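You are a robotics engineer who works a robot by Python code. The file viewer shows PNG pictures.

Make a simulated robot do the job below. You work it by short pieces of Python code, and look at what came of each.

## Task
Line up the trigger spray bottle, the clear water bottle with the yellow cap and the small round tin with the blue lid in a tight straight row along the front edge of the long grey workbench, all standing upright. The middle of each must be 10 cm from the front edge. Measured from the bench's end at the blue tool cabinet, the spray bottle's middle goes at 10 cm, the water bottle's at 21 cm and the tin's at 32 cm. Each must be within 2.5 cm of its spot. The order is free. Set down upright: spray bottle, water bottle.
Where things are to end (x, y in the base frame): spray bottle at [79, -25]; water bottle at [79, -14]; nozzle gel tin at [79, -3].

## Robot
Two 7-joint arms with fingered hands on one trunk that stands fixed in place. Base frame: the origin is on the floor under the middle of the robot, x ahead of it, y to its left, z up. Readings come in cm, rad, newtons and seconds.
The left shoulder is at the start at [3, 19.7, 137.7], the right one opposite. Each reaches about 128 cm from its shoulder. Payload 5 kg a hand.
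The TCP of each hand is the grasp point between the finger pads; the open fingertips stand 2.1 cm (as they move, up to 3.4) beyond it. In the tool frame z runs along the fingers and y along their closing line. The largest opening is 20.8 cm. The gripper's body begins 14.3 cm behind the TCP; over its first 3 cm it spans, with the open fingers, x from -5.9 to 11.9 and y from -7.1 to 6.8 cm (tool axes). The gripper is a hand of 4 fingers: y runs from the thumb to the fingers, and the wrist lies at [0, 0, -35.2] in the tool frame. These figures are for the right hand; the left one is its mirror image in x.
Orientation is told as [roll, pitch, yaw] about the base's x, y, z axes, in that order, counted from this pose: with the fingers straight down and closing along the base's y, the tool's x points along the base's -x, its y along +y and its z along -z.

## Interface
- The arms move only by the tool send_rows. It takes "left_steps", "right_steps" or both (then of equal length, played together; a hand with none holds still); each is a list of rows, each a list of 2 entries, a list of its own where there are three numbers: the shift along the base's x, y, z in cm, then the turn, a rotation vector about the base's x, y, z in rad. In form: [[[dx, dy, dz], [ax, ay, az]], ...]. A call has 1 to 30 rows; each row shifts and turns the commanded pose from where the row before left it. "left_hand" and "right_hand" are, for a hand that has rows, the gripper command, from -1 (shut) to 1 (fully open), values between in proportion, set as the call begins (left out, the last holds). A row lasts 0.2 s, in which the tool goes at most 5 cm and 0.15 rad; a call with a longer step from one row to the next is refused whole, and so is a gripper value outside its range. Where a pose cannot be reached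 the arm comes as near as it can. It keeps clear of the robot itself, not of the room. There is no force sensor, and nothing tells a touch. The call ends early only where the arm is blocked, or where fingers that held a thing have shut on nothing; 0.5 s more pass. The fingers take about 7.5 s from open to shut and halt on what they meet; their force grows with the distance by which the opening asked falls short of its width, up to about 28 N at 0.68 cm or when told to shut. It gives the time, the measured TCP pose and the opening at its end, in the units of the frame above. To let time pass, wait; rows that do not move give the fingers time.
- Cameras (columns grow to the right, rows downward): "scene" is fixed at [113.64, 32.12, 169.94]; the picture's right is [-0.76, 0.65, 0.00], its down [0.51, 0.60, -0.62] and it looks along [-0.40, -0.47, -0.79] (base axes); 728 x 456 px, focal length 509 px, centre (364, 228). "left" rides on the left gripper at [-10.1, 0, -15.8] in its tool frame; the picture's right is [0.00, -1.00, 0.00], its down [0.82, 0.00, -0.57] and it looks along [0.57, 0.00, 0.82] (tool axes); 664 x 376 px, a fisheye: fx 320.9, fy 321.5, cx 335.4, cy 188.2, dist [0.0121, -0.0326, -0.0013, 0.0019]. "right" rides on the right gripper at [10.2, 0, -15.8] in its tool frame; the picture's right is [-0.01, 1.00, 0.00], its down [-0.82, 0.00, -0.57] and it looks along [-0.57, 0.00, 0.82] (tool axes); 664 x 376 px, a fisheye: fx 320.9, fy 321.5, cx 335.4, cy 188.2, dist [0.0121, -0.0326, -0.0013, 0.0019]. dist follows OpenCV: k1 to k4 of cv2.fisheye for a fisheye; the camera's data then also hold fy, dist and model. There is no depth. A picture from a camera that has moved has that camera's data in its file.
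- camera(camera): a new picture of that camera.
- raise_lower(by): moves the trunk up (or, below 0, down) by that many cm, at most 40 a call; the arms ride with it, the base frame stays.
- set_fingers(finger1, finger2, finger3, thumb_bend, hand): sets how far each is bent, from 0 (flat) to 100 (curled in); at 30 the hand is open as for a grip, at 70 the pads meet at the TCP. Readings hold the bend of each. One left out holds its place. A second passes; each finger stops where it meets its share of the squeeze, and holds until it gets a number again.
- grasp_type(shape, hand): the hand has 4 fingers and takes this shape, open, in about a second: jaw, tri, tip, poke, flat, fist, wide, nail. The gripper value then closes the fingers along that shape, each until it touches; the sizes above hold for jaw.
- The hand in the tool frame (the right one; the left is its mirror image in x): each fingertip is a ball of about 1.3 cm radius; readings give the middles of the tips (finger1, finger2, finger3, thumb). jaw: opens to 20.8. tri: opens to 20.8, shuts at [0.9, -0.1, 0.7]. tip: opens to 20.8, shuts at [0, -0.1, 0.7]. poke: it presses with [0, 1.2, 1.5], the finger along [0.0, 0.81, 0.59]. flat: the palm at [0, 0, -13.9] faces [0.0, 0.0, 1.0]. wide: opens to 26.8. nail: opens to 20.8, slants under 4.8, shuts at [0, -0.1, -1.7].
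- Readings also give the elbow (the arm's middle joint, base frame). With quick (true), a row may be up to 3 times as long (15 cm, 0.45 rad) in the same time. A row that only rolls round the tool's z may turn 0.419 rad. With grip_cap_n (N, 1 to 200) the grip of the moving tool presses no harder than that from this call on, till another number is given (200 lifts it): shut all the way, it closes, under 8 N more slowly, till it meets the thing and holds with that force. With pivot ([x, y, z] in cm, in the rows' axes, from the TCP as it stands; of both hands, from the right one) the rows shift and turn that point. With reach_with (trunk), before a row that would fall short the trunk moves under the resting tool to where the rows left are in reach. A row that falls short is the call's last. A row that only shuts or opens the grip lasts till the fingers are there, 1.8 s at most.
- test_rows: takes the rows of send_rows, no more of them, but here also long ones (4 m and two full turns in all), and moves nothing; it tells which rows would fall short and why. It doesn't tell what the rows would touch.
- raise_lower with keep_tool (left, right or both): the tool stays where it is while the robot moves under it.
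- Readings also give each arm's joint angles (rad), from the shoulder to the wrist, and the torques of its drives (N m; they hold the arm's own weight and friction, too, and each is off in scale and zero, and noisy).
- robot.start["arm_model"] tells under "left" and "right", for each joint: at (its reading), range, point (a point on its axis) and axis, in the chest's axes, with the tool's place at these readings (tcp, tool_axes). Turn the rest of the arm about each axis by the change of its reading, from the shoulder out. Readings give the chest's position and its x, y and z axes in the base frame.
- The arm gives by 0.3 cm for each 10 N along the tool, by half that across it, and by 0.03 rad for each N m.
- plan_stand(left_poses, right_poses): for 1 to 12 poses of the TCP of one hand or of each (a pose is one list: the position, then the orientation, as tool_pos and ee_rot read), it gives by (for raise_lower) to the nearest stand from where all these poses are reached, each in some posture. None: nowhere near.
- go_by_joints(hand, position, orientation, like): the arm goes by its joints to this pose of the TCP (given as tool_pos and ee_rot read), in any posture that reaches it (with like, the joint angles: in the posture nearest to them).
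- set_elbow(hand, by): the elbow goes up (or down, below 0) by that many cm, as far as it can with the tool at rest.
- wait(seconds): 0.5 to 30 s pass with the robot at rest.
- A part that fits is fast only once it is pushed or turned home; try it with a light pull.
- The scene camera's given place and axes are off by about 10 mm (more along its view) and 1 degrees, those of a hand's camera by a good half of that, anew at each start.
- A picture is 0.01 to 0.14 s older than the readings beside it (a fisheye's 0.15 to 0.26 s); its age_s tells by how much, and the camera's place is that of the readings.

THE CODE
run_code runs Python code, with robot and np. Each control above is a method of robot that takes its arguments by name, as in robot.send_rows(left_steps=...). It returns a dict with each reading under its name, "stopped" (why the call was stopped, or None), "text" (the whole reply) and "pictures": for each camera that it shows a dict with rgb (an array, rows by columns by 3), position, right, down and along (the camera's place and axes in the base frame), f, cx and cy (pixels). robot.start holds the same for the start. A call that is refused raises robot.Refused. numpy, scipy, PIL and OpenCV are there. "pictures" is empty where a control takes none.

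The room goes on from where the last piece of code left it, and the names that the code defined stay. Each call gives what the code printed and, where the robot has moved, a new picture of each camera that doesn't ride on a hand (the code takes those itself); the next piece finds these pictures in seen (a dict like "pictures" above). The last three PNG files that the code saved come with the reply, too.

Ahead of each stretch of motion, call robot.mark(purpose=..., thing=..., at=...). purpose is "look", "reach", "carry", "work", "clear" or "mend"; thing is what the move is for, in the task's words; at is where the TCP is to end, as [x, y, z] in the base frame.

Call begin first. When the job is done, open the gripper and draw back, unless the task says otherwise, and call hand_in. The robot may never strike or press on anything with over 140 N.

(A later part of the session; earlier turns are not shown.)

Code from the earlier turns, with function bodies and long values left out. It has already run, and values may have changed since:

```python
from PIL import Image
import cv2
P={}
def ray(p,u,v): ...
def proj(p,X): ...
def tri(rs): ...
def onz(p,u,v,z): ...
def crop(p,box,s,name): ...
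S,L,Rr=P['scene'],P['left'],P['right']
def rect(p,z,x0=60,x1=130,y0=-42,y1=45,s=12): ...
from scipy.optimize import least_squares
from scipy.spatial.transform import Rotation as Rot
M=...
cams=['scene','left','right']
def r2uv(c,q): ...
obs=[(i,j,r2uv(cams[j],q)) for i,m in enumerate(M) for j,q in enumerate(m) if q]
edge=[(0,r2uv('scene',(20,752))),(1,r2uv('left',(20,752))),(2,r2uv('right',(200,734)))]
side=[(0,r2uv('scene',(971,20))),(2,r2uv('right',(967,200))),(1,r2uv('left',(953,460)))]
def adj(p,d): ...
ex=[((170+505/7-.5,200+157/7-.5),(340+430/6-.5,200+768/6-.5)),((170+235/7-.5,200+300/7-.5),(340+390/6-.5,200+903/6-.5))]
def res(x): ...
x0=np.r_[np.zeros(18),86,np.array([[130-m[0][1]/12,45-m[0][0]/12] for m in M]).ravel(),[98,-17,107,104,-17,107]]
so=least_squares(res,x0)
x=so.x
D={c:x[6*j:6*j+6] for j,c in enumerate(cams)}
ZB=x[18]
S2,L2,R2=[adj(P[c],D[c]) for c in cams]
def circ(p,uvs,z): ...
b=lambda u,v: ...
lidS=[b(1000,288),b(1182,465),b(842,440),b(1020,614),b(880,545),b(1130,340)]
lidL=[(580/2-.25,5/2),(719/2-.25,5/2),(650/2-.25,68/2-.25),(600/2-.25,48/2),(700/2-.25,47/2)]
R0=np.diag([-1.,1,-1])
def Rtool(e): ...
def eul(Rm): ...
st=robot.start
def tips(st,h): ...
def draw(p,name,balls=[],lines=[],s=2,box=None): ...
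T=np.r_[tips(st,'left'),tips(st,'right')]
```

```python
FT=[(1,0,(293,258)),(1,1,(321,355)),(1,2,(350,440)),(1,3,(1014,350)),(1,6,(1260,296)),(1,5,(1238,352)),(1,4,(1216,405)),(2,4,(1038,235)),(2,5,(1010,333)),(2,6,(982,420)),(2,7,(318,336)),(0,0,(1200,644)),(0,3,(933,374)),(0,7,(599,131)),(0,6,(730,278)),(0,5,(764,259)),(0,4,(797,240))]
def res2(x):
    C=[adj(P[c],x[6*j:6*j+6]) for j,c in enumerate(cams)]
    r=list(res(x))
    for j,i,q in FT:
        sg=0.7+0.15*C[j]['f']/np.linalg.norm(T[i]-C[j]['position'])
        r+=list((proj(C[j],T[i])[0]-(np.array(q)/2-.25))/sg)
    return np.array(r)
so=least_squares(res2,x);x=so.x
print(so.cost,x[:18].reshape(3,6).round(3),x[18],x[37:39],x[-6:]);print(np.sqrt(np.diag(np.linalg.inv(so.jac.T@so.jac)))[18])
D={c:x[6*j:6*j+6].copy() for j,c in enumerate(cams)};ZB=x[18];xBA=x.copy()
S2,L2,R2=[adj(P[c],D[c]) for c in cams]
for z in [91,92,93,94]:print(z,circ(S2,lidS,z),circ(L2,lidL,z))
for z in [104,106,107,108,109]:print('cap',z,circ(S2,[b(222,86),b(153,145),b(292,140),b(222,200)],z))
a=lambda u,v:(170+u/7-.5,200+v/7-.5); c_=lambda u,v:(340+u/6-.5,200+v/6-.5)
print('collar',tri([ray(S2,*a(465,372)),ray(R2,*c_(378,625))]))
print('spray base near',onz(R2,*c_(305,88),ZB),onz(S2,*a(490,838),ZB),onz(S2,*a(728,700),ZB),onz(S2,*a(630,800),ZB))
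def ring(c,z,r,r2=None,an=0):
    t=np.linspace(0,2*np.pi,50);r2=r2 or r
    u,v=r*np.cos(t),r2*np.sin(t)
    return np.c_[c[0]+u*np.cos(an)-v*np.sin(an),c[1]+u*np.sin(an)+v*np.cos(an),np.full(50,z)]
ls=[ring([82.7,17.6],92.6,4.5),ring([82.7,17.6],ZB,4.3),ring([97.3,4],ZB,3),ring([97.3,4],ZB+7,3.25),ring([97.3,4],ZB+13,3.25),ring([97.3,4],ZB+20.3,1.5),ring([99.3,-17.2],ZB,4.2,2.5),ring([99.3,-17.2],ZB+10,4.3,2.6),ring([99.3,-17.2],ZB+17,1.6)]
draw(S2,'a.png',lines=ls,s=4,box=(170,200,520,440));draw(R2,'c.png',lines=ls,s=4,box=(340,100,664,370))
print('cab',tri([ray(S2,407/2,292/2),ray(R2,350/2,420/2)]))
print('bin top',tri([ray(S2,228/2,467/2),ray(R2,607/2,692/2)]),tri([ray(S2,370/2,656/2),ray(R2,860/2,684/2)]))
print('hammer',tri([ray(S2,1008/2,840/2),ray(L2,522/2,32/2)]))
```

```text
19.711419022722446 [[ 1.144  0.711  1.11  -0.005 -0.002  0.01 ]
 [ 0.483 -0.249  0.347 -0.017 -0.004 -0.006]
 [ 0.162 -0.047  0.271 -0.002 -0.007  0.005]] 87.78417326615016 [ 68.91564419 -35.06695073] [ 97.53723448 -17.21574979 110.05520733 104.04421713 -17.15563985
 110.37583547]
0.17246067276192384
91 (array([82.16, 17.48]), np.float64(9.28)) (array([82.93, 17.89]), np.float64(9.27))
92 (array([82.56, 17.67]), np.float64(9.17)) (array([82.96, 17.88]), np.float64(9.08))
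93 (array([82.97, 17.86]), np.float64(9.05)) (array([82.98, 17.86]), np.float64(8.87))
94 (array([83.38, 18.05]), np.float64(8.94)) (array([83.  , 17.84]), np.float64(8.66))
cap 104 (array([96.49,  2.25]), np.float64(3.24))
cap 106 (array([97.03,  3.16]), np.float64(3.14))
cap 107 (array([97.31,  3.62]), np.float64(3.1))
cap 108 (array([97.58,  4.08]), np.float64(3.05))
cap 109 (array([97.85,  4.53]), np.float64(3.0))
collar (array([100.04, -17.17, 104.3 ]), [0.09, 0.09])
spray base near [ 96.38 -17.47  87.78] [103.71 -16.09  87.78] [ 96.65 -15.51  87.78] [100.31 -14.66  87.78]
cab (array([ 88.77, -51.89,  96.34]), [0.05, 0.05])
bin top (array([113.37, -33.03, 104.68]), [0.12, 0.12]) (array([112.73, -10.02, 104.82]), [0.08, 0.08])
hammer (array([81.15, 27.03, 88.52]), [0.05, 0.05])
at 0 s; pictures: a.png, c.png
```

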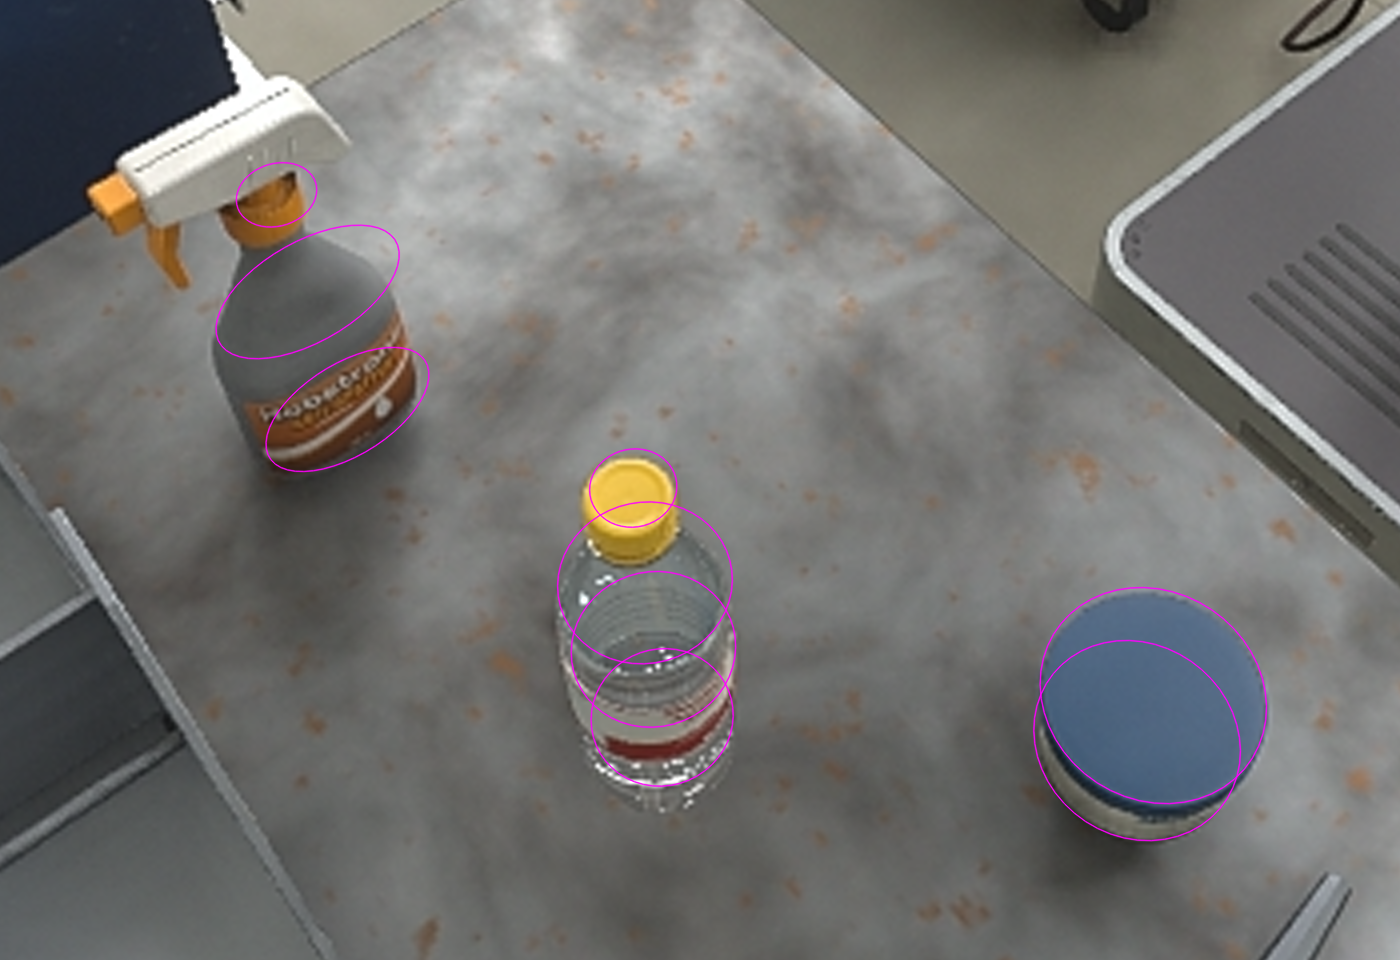

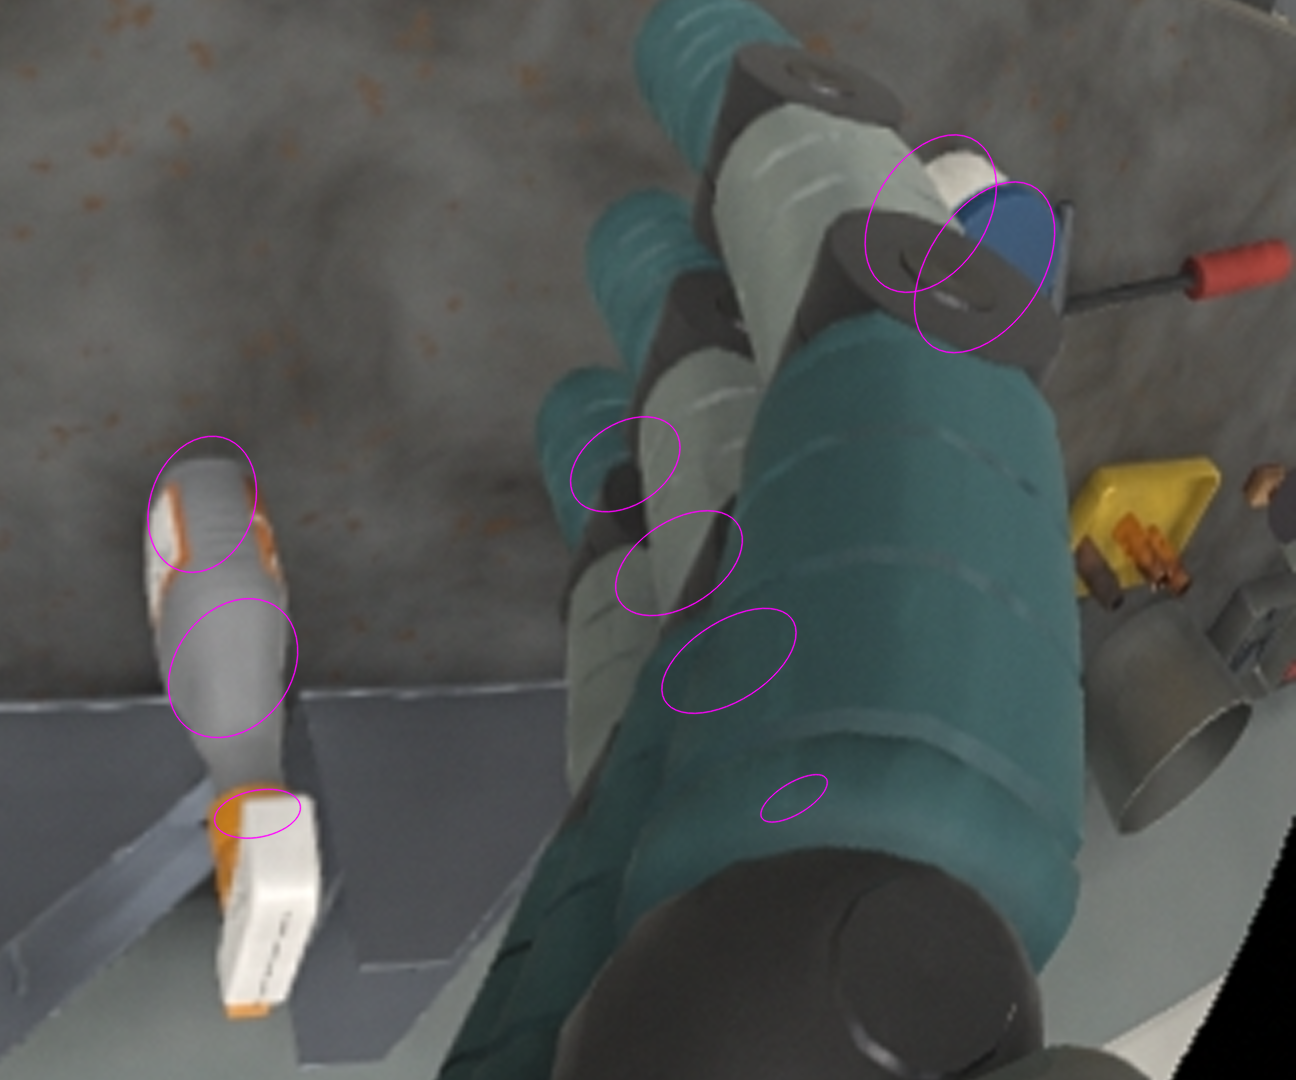

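```python
AM=robot.start['arm_model']
def fk(h,q,st=st):
    m=AM[h];Rm=np.eye(3);t=np.zeros(3);pts=[]
    for i in range(7):
        p=np.array(m['point'][i]);ax=np.array(m['axis'][i]);ax=ax/np.linalg.norm(ax)
        pts.append(Rm@p+t)
        Ri=Rot.from_rotvec(ax*(q[i]-m['at'][i])).as_matrix()
        t=Rm@(p-Ri@p)+t;Rm=Rm@Ri
    Cm=np.array(st['chest axes']).T;c=np.array(st['chest position'])
    return c+Cm@(Rm@np.array(m['tcp'])+t),Cm@Rm@np.array(m['tool_axes']).T,np.array(pts)@Cm.T+c
def ik(h,pos,Rm,q0,w=0.3):
    rg=np.array(AM[h]['range'])
    def f(q):
        p,R_,_=fk(h,q);return np.r_[(p-pos)*3,100*Rot.from_matrix(R_@Rm.T).as_rotvec(),w*(q-q0)]
    s=least_squares(f,np.clip(q0,rg[:,0]+.01,rg[:,1]-.01),bounds=(rg[:,0],rg[:,1]));return s.x,np.linalg.norm(s.fun[:6])
def ori(pitch,yaw=0,roll=0):
    return Rot.from_euler('z',yaw,degrees=True).as_matrix()@Rot.from_euler('y',-pitch,degrees=True).as_matrix()@R0@Rot.from_euler('z',roll,degrees=True).as_matrix()
def torows(poses):
    return [[(p1-p0).tolist(),Rot.from_matrix(R1@R_.T).as_rotvec().tolist()] for (p0,R_),(p1,R1) in zip(poses[:-1],poses[1:])]
cur=robot.start
def pose(h): return np.array(cur[h+'_tool_pos'],float),Rtool(cur[h+'_ee_rot'])
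p0,Rs=pose('right')
Rg=ori(65,0,180);G=np.array([99.5,-17.2,94.8]);pre=G-Rg[:,2]*12
for sg in [1,-1]:
    ps=[(p0,Rs)]+[(p0+(pre-p0)*s,ori(65*s,0,sg*180*s)) for s in np.linspace(0,1,26)[1:]]+[(G,Rg),(G+[0,0,4],Rg),(np.array([78.4,-25,98.8]),Rg),(np.array([78.4,-25,94.8]),Rg),(np.array([62,-36,103]),Rg)]
    print(sg,robot.test_rows(right_steps=torows(ps))['text'])
    q=np.array(st['right_joint angles'])
    for i,(p,R_) in enumerate(ps):
        q,e=ik('right',p,R_,q)
        if i%5==0 or i>25:print(i,q.round(2),round(e,2),fk('right',q)[2][3].round(0))
```

```text
1 every row is in reach
right fingertips at the last pose, as now bent (base frame): [[64.3, -47.4, 106.2], [62.7, -47.4, 102.9], [61.2, -47.4, 99.5], [62.5, -23.9, 103.0]]
0 [ 0.27  0.59  0.31  1.64 -0.62  1.02 -1.22] 0.0 [ 32. -39. 171.]
5 [ 0.13  0.56  0.12  1.8  -0.69  0.65 -0.49] 0.0 [ 32. -36. 173.]
10 [-0.21  0.61 -0.31  1.94 -0.74  0.2   0.29] 0.0 [ 33. -28. 174.]
15 [-0.46  0.79 -0.64  2.02 -0.32 -0.27  0.66] 0.0 [ 37. -17. 172.]
20 [-0.33  0.91 -0.49  2.03 -0.01 -0.65  0.98] 0.0 [ 42. -18. 166.]
25 [-0.1   1.06 -0.24  1.96  0.06 -1.01  1.4 ] 0.0 [ 47. -23. 158.]
26 [-0.06  1.23 -0.23  1.6   0.05 -0.81  1.41] 0.0 [ 49. -22. 150.]
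27 [-0.08  1.15 -0.23  1.64  0.07 -0.79  1.4 ] 0.0 [ 48. -22. 153.]
28 [ 0.02  1.   -0.29  2.19 -0.12 -1.21  1.45] 0.0 [ 45. -29. 158.]
29 [ 0.05  1.09 -0.28  2.13 -0.13 -1.25  1.45] 0.0 [ 47. -29. 154.]
30 [ 0.21  0.86 -0.48  2.5  -0.48 -1.45  1.46] 0.0 [ 40. -39. 161.]
-1 right hand would fall short: row 25, 26, 28, 29, 30 (row 25: joint 2, 7 at its end (1 is at the shoulder); short by 0.5 cm and 0.07 rad; another posture of the arm reaches the last pose; with reach_with the robot looks for a place from which the rows are in reach)
right fingertips at the last pose, as now bent (base frame): [[64.3, -47.4, 106.2], [62.8, -47.4, 102.9], [61.2, -47.4, 99.5], [62.5, -23.9, 103.1]]
0 [ 0.27  0.59  0.31  1.64 -0.62  1.02 -1.22] 0.0 [ 32. -39. 171.]
5 [ 0.32  0.58  0.38  1.8  -0.88  0.73 -1.61] 0.0 [ 32. -40. 170.]
10 [ 0.27  0.61  0.3   1.94 -1.36  0.46 -1.76] 0.0 [ 33. -39. 170.]
15 [ 0.32  0.71  0.33  2.02 -2.25  0.5  -1.57] 0.0 [ 36. -40. 166.]
20 [ 0.31  0.86  0.28  2.03 -2.79  0.74 -1.73] 0.0 [ 40. -39. 160.]
25 [ 0.19  1.03  0.2   1.94 -2.86  1.   -2.23] 10.86 [ 46. -34. 155.]
26 [ 0.14  1.2   0.12  1.57 -2.86  0.8  -2.23] 10.17 [ 49. -30. 148.]
27 [ 0.5   1.24  0.62  1.63 -2.86  0.83 -2.72] 7.66 [ 45. -43. 142.]
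28 [ 1.    1.21  0.94  2.17 -2.86  1.04 -3.  ] 18.45 [ 30. -59. 139.]
29 [ 0.98  1.24  0.9   2.13 -2.86  1.03 -3.  ] 22.29 [ 31. -58. 137.]
30 [ 1.45  0.98  1.09  2.51 -2.86  0.93 -3.  ] 24.1 [ 12. -66. 147.]
at 0 s; pictures: scene
```

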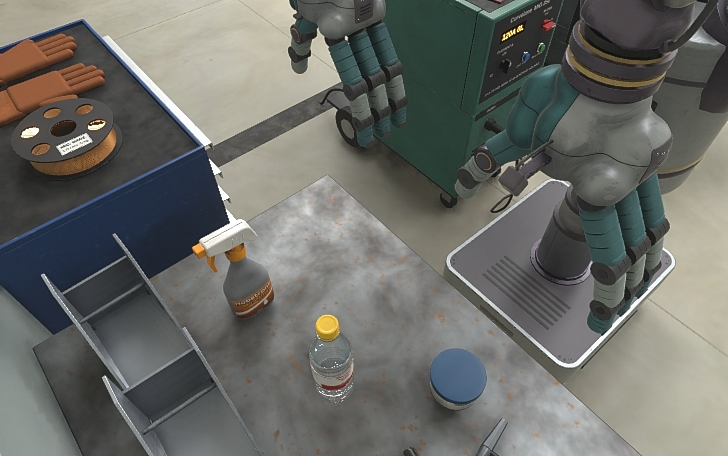

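```python
def gv(w): return float(np.clip(w/20.8*2-1,-1,1))
def resample(dense,vmax=3.5,wmax=0.14,ramp=2.5,slow_end=1.0):
    # dense: list of poses; returns poses per row with eased start and stop
    c=[0]
    for (p0,Ra),(p1,Rb) in zip(dense[:-1],dense[1:]):
        c.append(c[-1]+max(np.linalg.norm(p1-p0)/vmax,Rot.from_matrix(Rb@Ra.T).magnitude()/wmax,1e-9))
    c=np.array(c);n=max(2,int(np.ceil(c[-1])))
    while True:
        k=np.arange(n)+.5;v=np.minimum(1,np.minimum((k+.3)/ramp,(n-k+.3)/(ramp*slow_end)))
        if v.sum()>=c[-1]:break
        n+=1
    s=np.r_[0,np.cumsum(v)]/v.sum()*c[-1];s=np.clip(s,0,c[-1])
    from scipy.spatial.transform import Slerp
    sl=Slerp(c,Rot.from_matrix(np.array([d[1] for d in dense])));Pp=np.array([d[0] for d in dense])
    return [(np.array([np.interp(u,c,Pp[:,i]) for i in range(3)]),sl(u).as_matrix()) for u in s]
from math import comb
def bez(pts,s):
    pts=np.array(pts,float);n=len(pts)-1
    return sum(comb(n,i)*s**i*(1-s)**(n-i)*pts[i] for i in range(n+1))
def rint(Ra,Rb,s): return Rot.from_rotvec(Rot.from_matrix(Rb@Ra.T).as_rotvec()*s).as_matrix()@Ra
def show(h):
    print('stopped',cur['stopped'],'t',cur['clock'])
    for k in['tool_pos','ee_rot','width','bend','fingertips','joint angles','joint torques','elbow']:print(k,cur[h+'_'+k])
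def send(h,poses,g=None,**kw):
    global cur
    a={h+'_steps':torows(poses)}
    if g is not None:a[h+'_hand']=g
    cur=robot.send_rows(**a,**kw);show(h)
Rst={h:Rtool(st[h+'_ee_rot']) for h in['left','right']}
def pic(c):
    r=robot.camera(camera=c);p=r['pictures'][c]
    if c=='scene':return adj(p,D[c])
    Q=pose(c)[1]@Rst[c].T
    return adj(p,np.r_[Q@D[c][:3],Q@D[c][3:]])
p0,Rs=pose('right')
Rg=ori(72,0,180);G=np.array([99.8,-17.2,94.3]);pre=G-Rg[:,2]*11
dense=[(p0,Rs)]+[(bez([p0,[76,-22,110],pre-Rg[:,2]*6+[0,0,1.5],pre],s),ori(72*s,0,180*s)) for s in np.linspace(0,1,61)[1:]]
ps=resample(dense,wmax=0.145);print(len(ps))
ft=np.array(st['right_fingertips'])
print([ (p+ft@R_.T)[:,2].min().round(1) for p,R_ in ps],[ (p+ft@R_.T)[:,0].max().round(1) for p,R_ in ps])
t=robot.test_rows(right_steps=torows(ps))['text'];print(t)
if 'every row is in reach' in t and max((p+ft@R_.T)[:,0].max() for p,R_ in ps)<93:
    robot.mark(purpose='reach',thing='spray bottle',at=G.tolist())
    send('right',ps,gv(11))
    Ra=pic('right');Sa=pic('scene')
    ls=[ring([97.9,4.6],ZB,3),ring([97.9,4.6],ZB+7,3.25),ring([97.9,4.6],ZB+14,3.25),ring([97.9,4.6],ZB+21.3,1.5),ring([100.1,-17.2],ZB,3.8,2.3),ring([100.1,-17.2],ZB+8,4.2,2.6),ring([100.1,-17.2],ZB+16.5,1.6)]
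    draw(Ra,'a.png',tips(cur,'right'),ls);draw(Sa,'b.png',tips(cur,'right'),ls)
```

```text
27
[np.float64(114.3), np.float64(114.1), np.float64(113.6), np.float64(112.9), np.float64(111.8), np.float64(110.5), np.float64(109.1), np.float64(107.6), np.float64(106.0), np.float64(104.4), np.float64(102.8), np.float64(101.2), np.float64(99.7), np.float64(98.3), np.float64(97.1), np.float64(96.0), np.float64(95.2), np.float64(94.6), np.float64(94.2), np.float64(94.0), np.float64(94.1), np.float64(94.4), np.float64(94.9), np.float64(95.6), np.float64(95.8), np.float64(94.5), np.float64(93.9)] [np.float64(73.9), np.float64(74.7), np.float64(76.3), np.float64(78.4), np.float64(80.4), np.float64(82.3), np.float64(84.0), np.float64(85.4), np.float64(86.7), np.float64(87.7), np.float64(88.5), np.float64(89.1), np.float64(89.5), np.float64(89.7), np.float64(90.5), np.float64(91.1), np.float64(91.5), np.float64(91.7), np.float64(91.8), np.float64(91.8), np.float64(91.7), np.float64(91.6), np.float64(91.5), np.float64(91.4), np.float64(91.3), np.float64(91.3), np.float64(91.3)]
every row is in reach
right fingertips at the last pose, as now bent (base frame): [[91.2, -28.7, 101.0], [90.0, -28.7, 97.5], [88.9, -28.7, 94.0], [89.8, -5.2, 97.7]]
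stopped None t 6.5
tool_pos [89.1, -17.04, 97.88]
ee_rot [0.004, 1.254, -3.141]
width 10.93
bend [49.0, 49.0, 49.0, 49.0]
fingertips [[3.71, 6.7, 0.72], [0.02, 6.81, 0.76], [-3.76, 6.74, 0.83], [0.02, -7.01, 0.62]]
joint angles [-0.166, 1.189, -0.34, 1.93, 0.049, -1.204, 1.529]
joint torques [-17.33, -34.04, 1.67, -13.4, -0.41, -6.44, -0.17]
elbow [48.53, -18.8, 152.87]
at 6 s; pictures: scene, a.png, b.png
```

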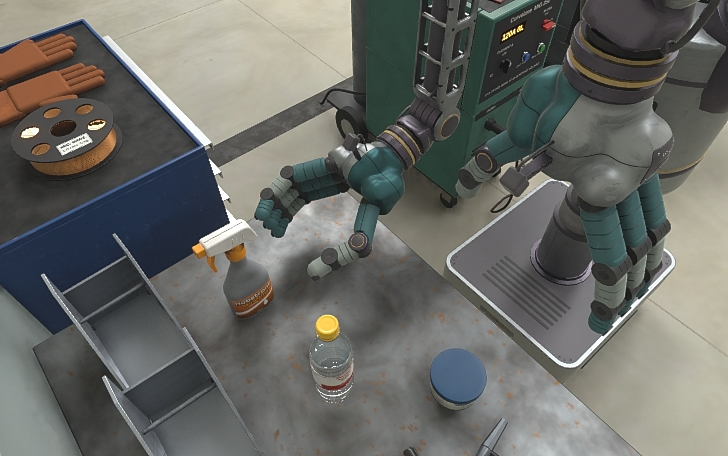

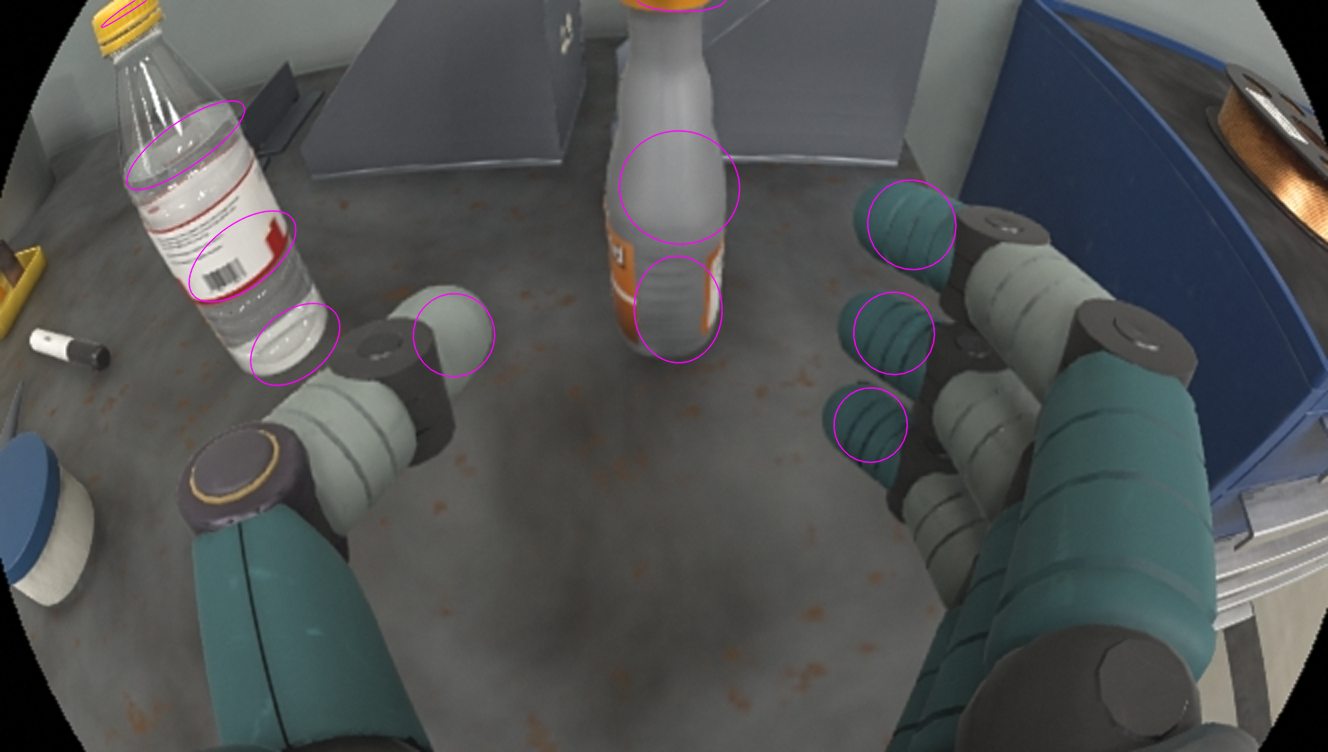

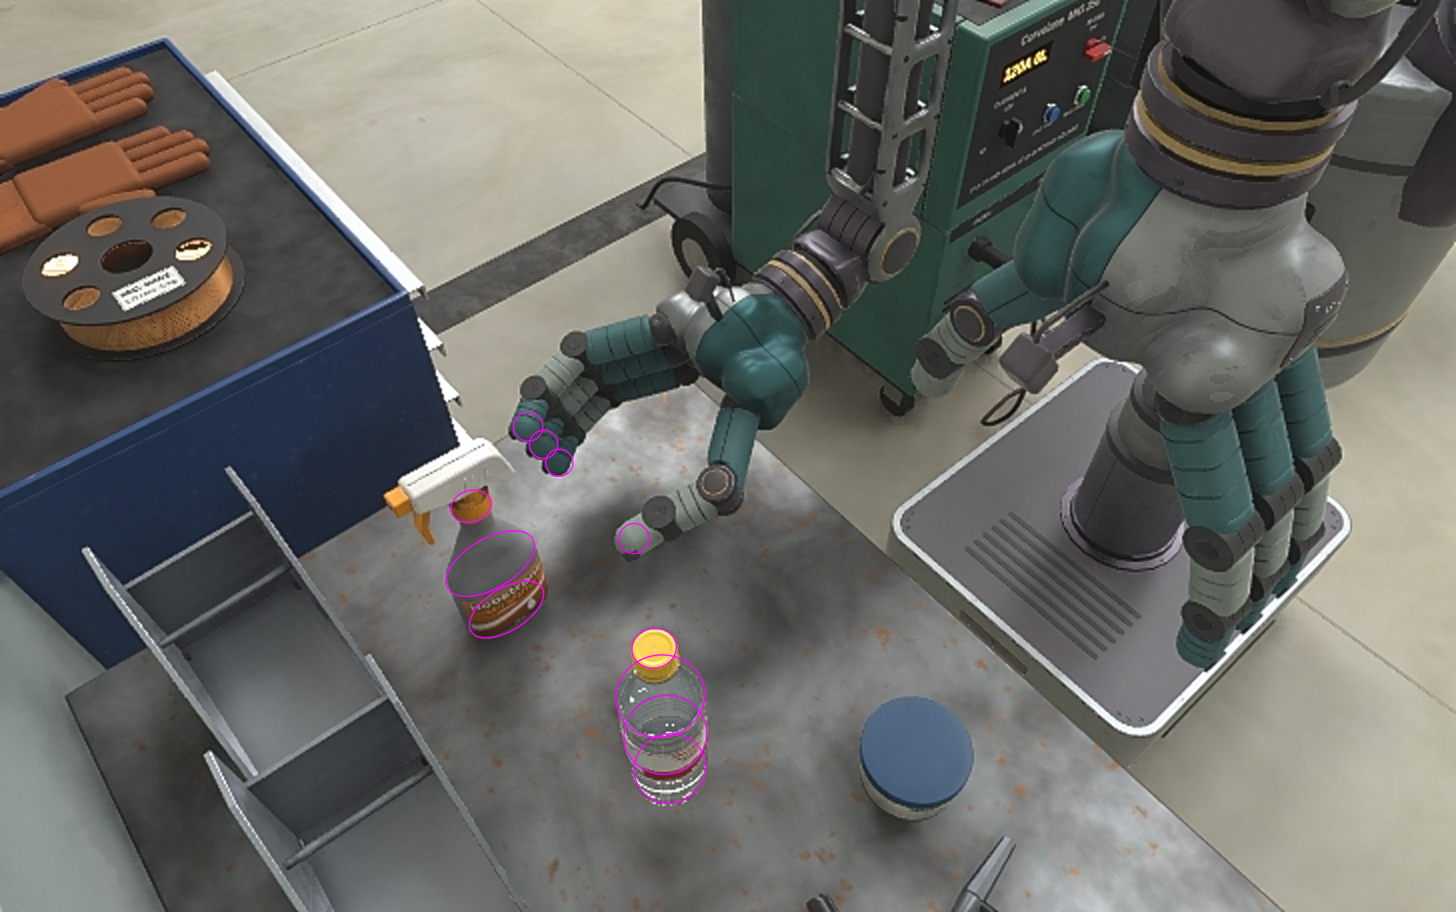

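```python
def line(h,pts,Rb=None,**kw):
    p0,Ra_=pose(h);Rb=Ra_ if Rb is None else Rb
    return resample([(bez([p0]+list(pts),s),rint(Ra_,Rb,s)) for s in np.linspace(0,1,81)],**kw)
def grip(h,g,n=1,**kw):
    global cur
    cur=robot.send_rows(**{h+'_steps':[[[0,0,0],[0,0,0]]]*n,h+'_hand':g},**kw);show(h)
G=np.array([99.8,-17.05,94.3])
send('right',line('right',[G],Rg,vmax=2.5),gv(7.8))
grip('right',-1,grip_cap_n=18)
Rb_=pic('right');Sa=pic('scene')
draw(Rb_,'a.png',tips(cur,'right'));draw(Sa,'b.png',tips(cur,'right'),ls,s=4,box=(150,130,450,420))
```

```text
stopped None t 8.4
tool_pos [99.92, -17.0, 94.26]
ee_rot [-0.017, 1.254, 3.133]
width 7.78
bend [55.0, 55.0, 55.0, 55.0]
fingertips [[3.71, 5.17, 0.83], [0.06, 5.22, 0.8], [-3.7, 5.21, 0.8], [0.0, -5.34, 0.54]]
joint angles [-0.119, 1.306, -0.339, 1.592, 0.028, -0.988, 1.543]
joint torques [-19.32, -38.5, 1.42, -17.88, -0.34, -6.51, -0.2]
elbow [50.01, -18.75, 147.09]
stopped None t 10.7
tool_pos [99.94, -17.01, 94.25]
ee_rot [-0.019, 1.254, 3.131]
width 4.51
bend [63.0, 61.0, 61.0, 61.0]
fingertips [[3.66, 3.12, 0.76], [-0.05, 3.49, 0.87], [-3.67, 3.6, 0.74], [0.03, -3.8, 0.55]]
joint angles [-0.119, 1.306, -0.339, 1.592, 0.03, -0.988, 1.543]
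joint torques [-19.75, -37.54, 2.78, -17.95, -0.52, -6.5, -0.15]
elbow [50.01, -18.75, 147.09]
at 11 s; pictures: scene, a.png, b.png
```

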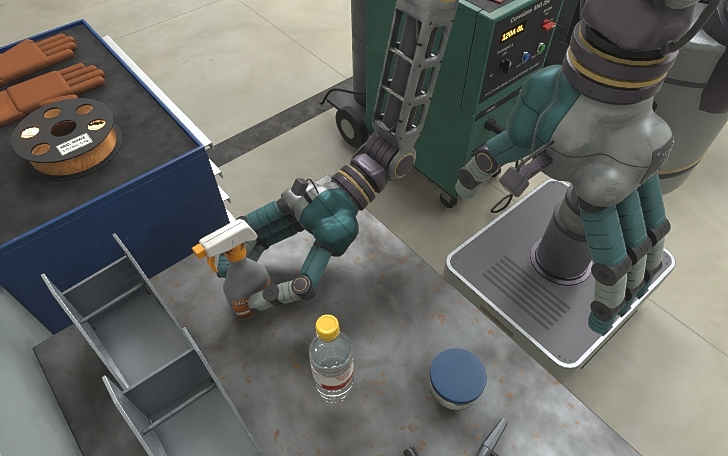

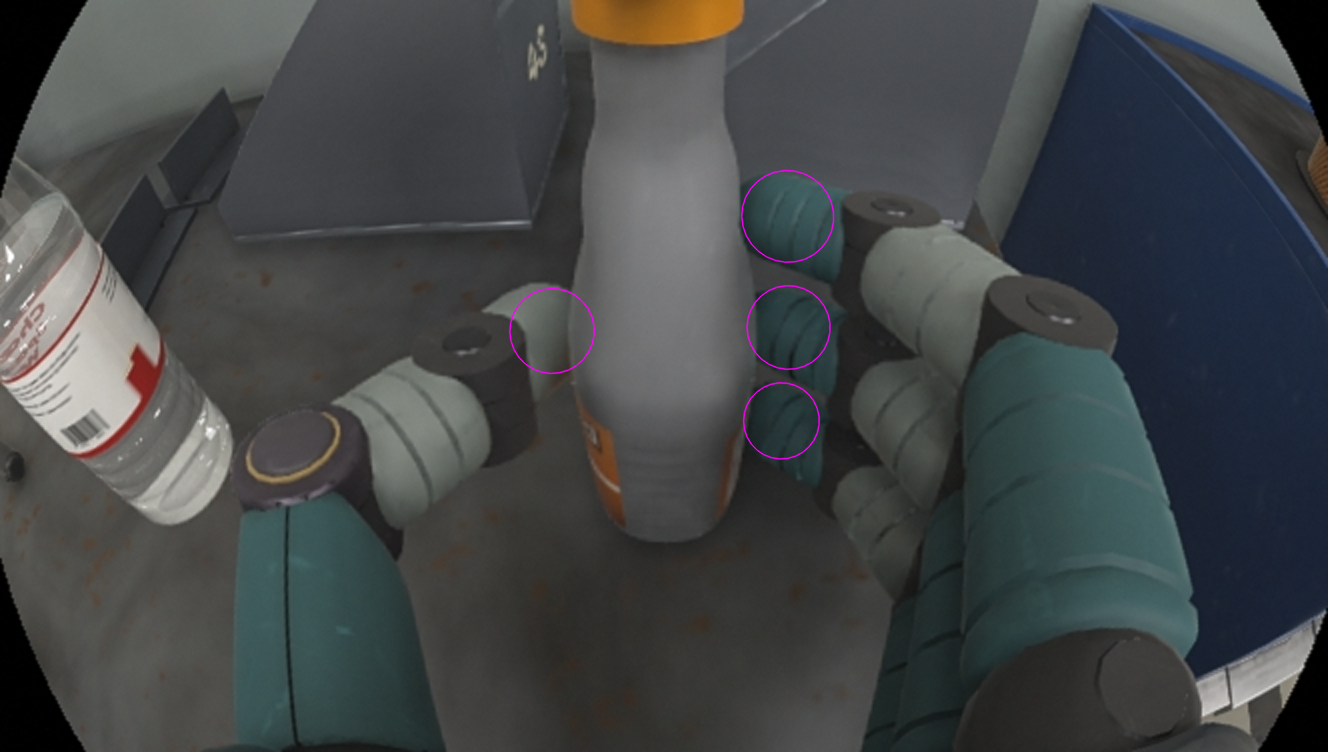

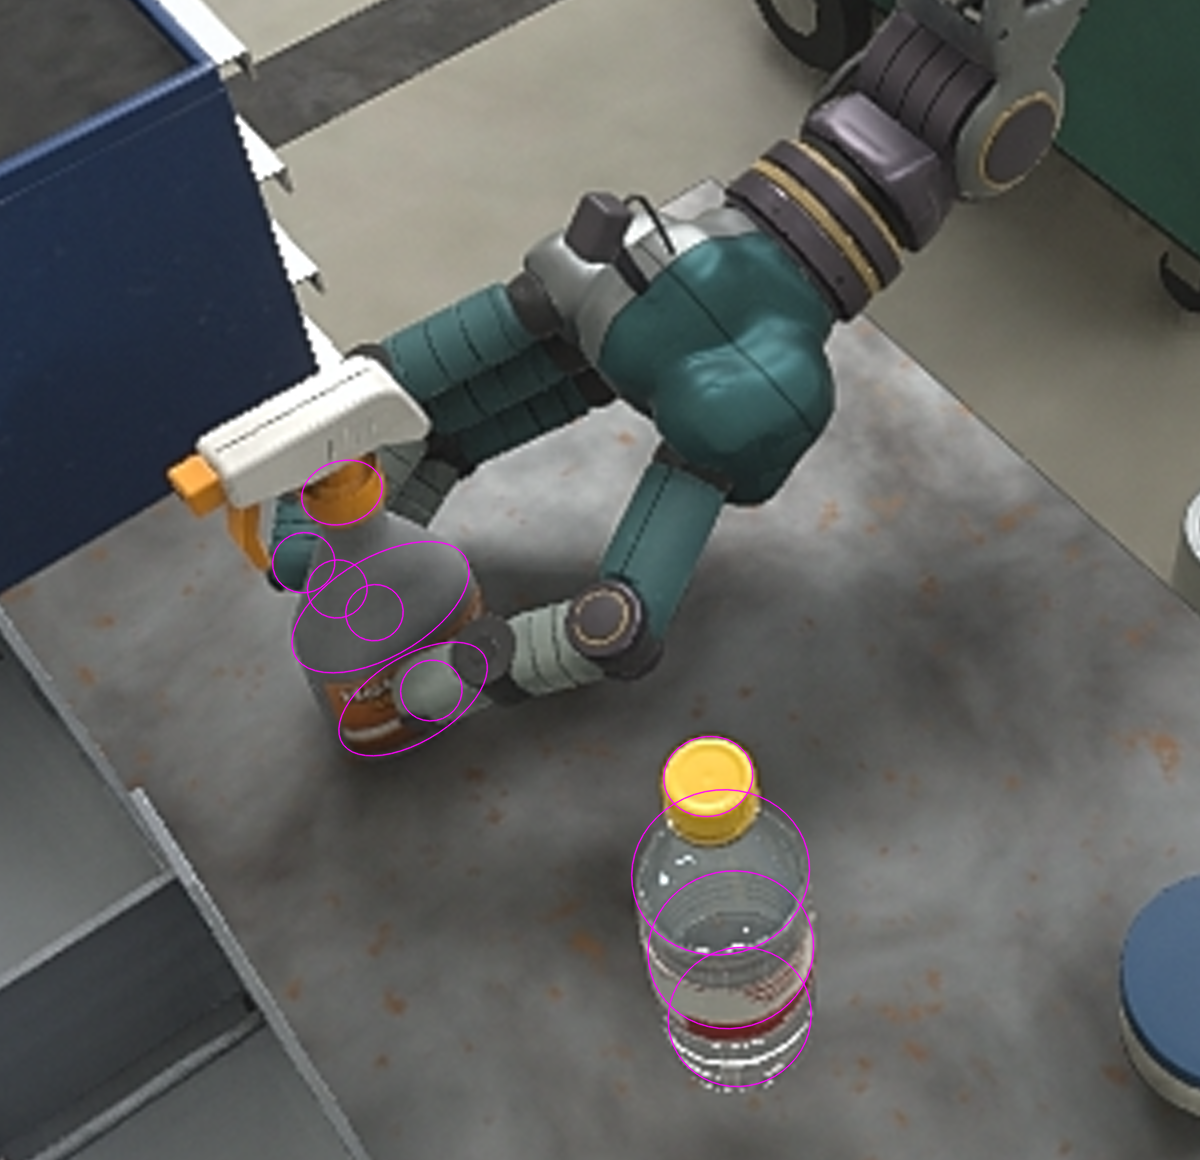

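```python
pg,Rgr=pose('right')
E=np.array([78.7,-25.0,pg[2]])
robot.mark(purpose='carry',thing='spray bottle',at=E.tolist())
send('right',line('right',[pg+[0,0,5],(pg+E)/2+[0,0,5],E+[0,0,5],E+[0,0,1.2]],Rgr,vmax=2.5))
Rc=pic('right');Sa=pic('scene')
def spray(c,z0): return [ring(c,z0,3.8,2.3),ring(c,z0+8,4.2,2.5),ring(c,z0+16.5,1.6),np.array([[c[0]-2.56,c[1],z0+22.3],[c[0]+3.94,c[1],z0+22.6]])]
d=pose('right')[0]-pg
Image.fromarray(np.vstack([Rb_['rgb'],Rc['rgb']])).resize((996,1128)).save('a.png');draw(Sa,'b.png',[],spray(np.array([100.1,-17.1])+d[:2],ZB+d[2]),s=5,box=(230,90,430,280))
```

```text
stopped None t 13.9
tool_pos [78.63, -24.95, 95.43]
ee_rot [-0.014, 1.255, 3.132]
width 3.16
bend [67.0, 66.0, 65.0, 65.0]
fingertips [[3.74, 2.18, 0.54], [0.02, 2.38, 0.6], [-3.73, 2.63, 0.56], [0.03, -2.27, 0.1]]
joint angles [-0.037, 1.19, -0.405, 2.131, -0.124, -1.452, 1.58]
joint torques [-15.36, -30.45, 2.3, -5.96, -0.43, -6.76, -0.22]
elbow [49.01, -24.36, 150.92]
at 14 s; pictures: scene, a.png, b.png
```

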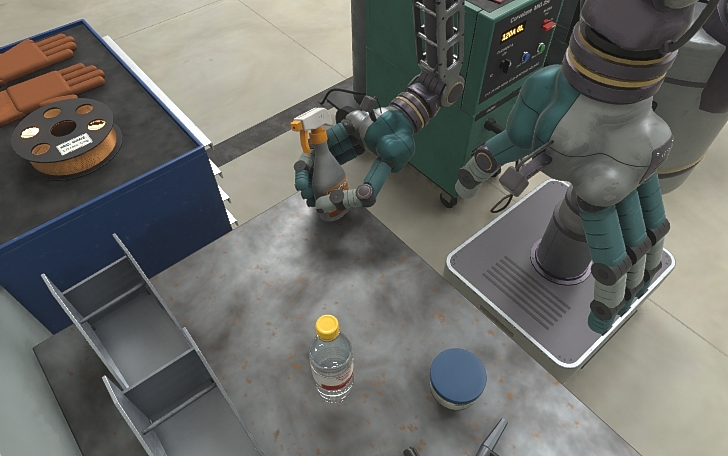

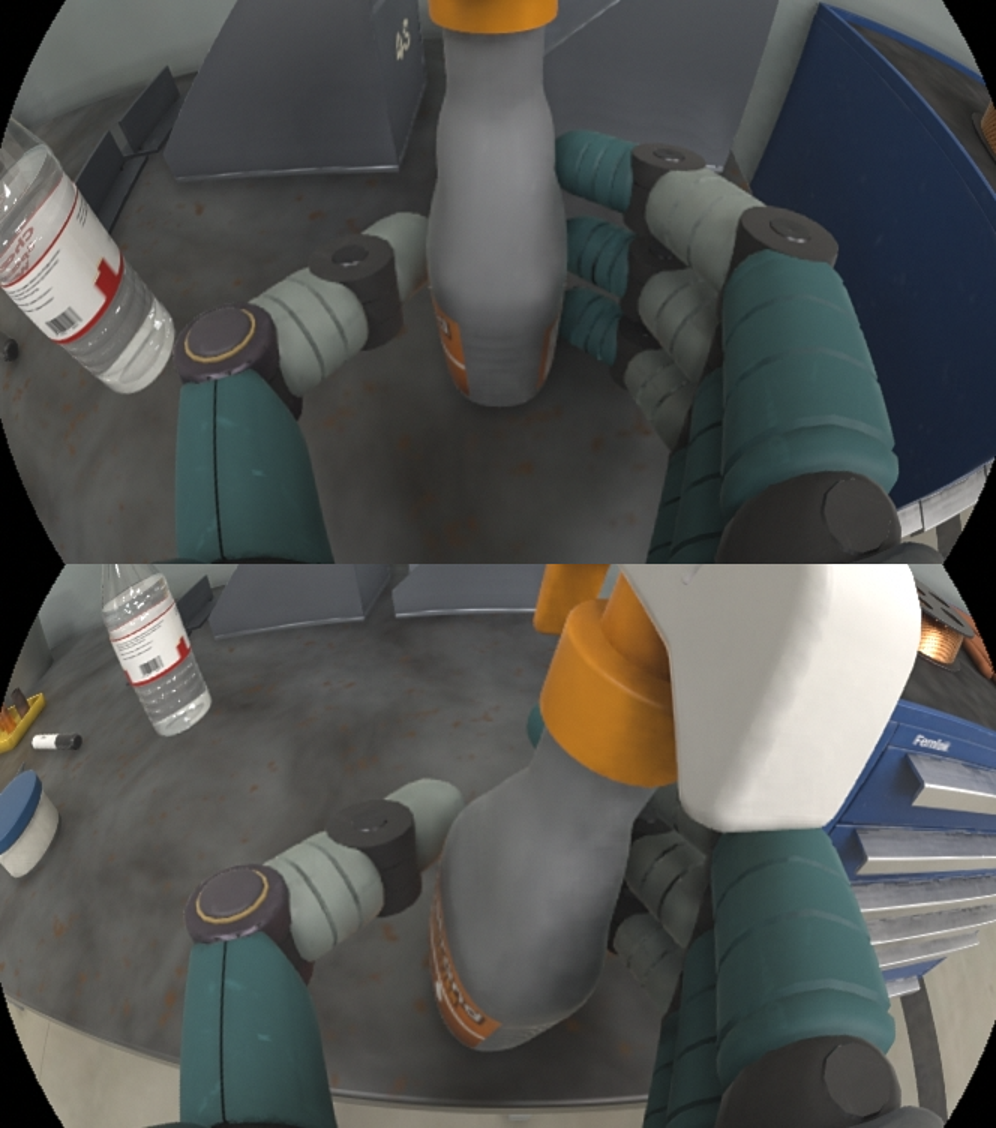

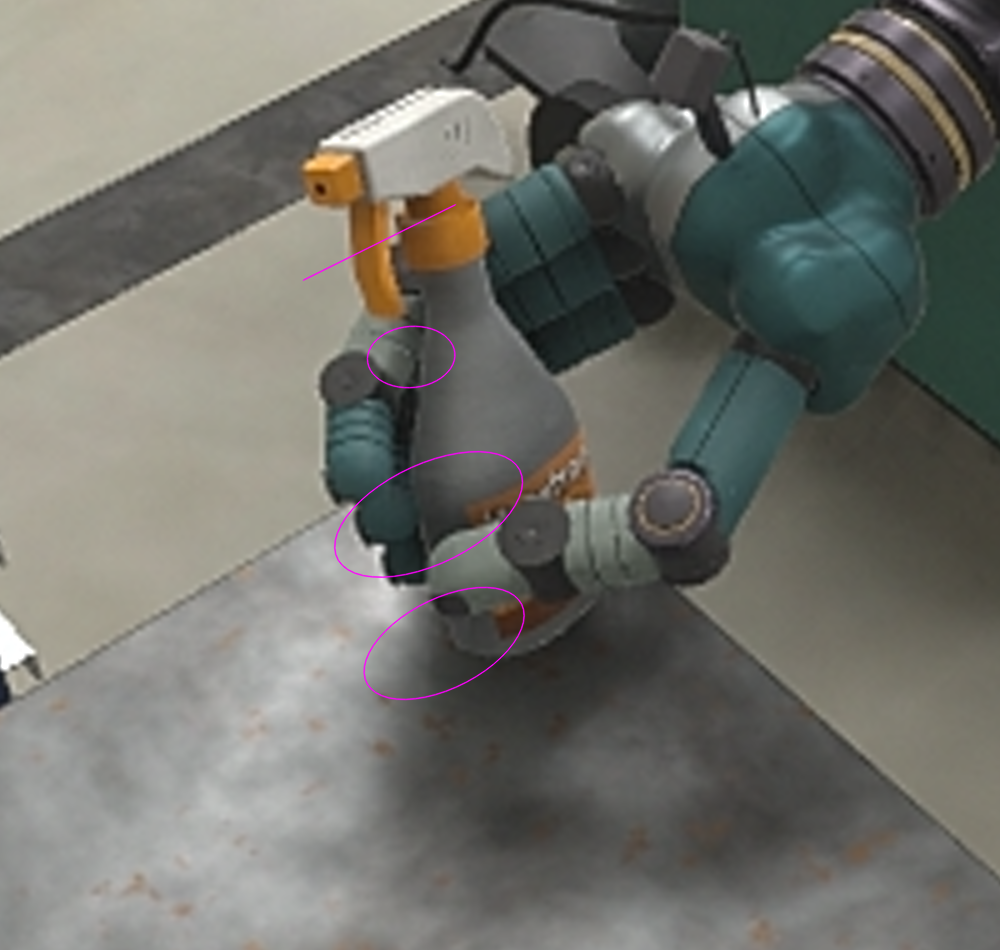

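```python
r=robot.camera(camera='right');print(r['text'][:900])
Rd=pic('right');Sd=pic('scene')
draw(Rd,'a.png');crop(Sd,(280,95,370,235),8,'b.png');crop(S,(185,210,285,325),10,'c.png')
```

```text
taken
at 14 s; pictures: a.png, b.png, c.png
```

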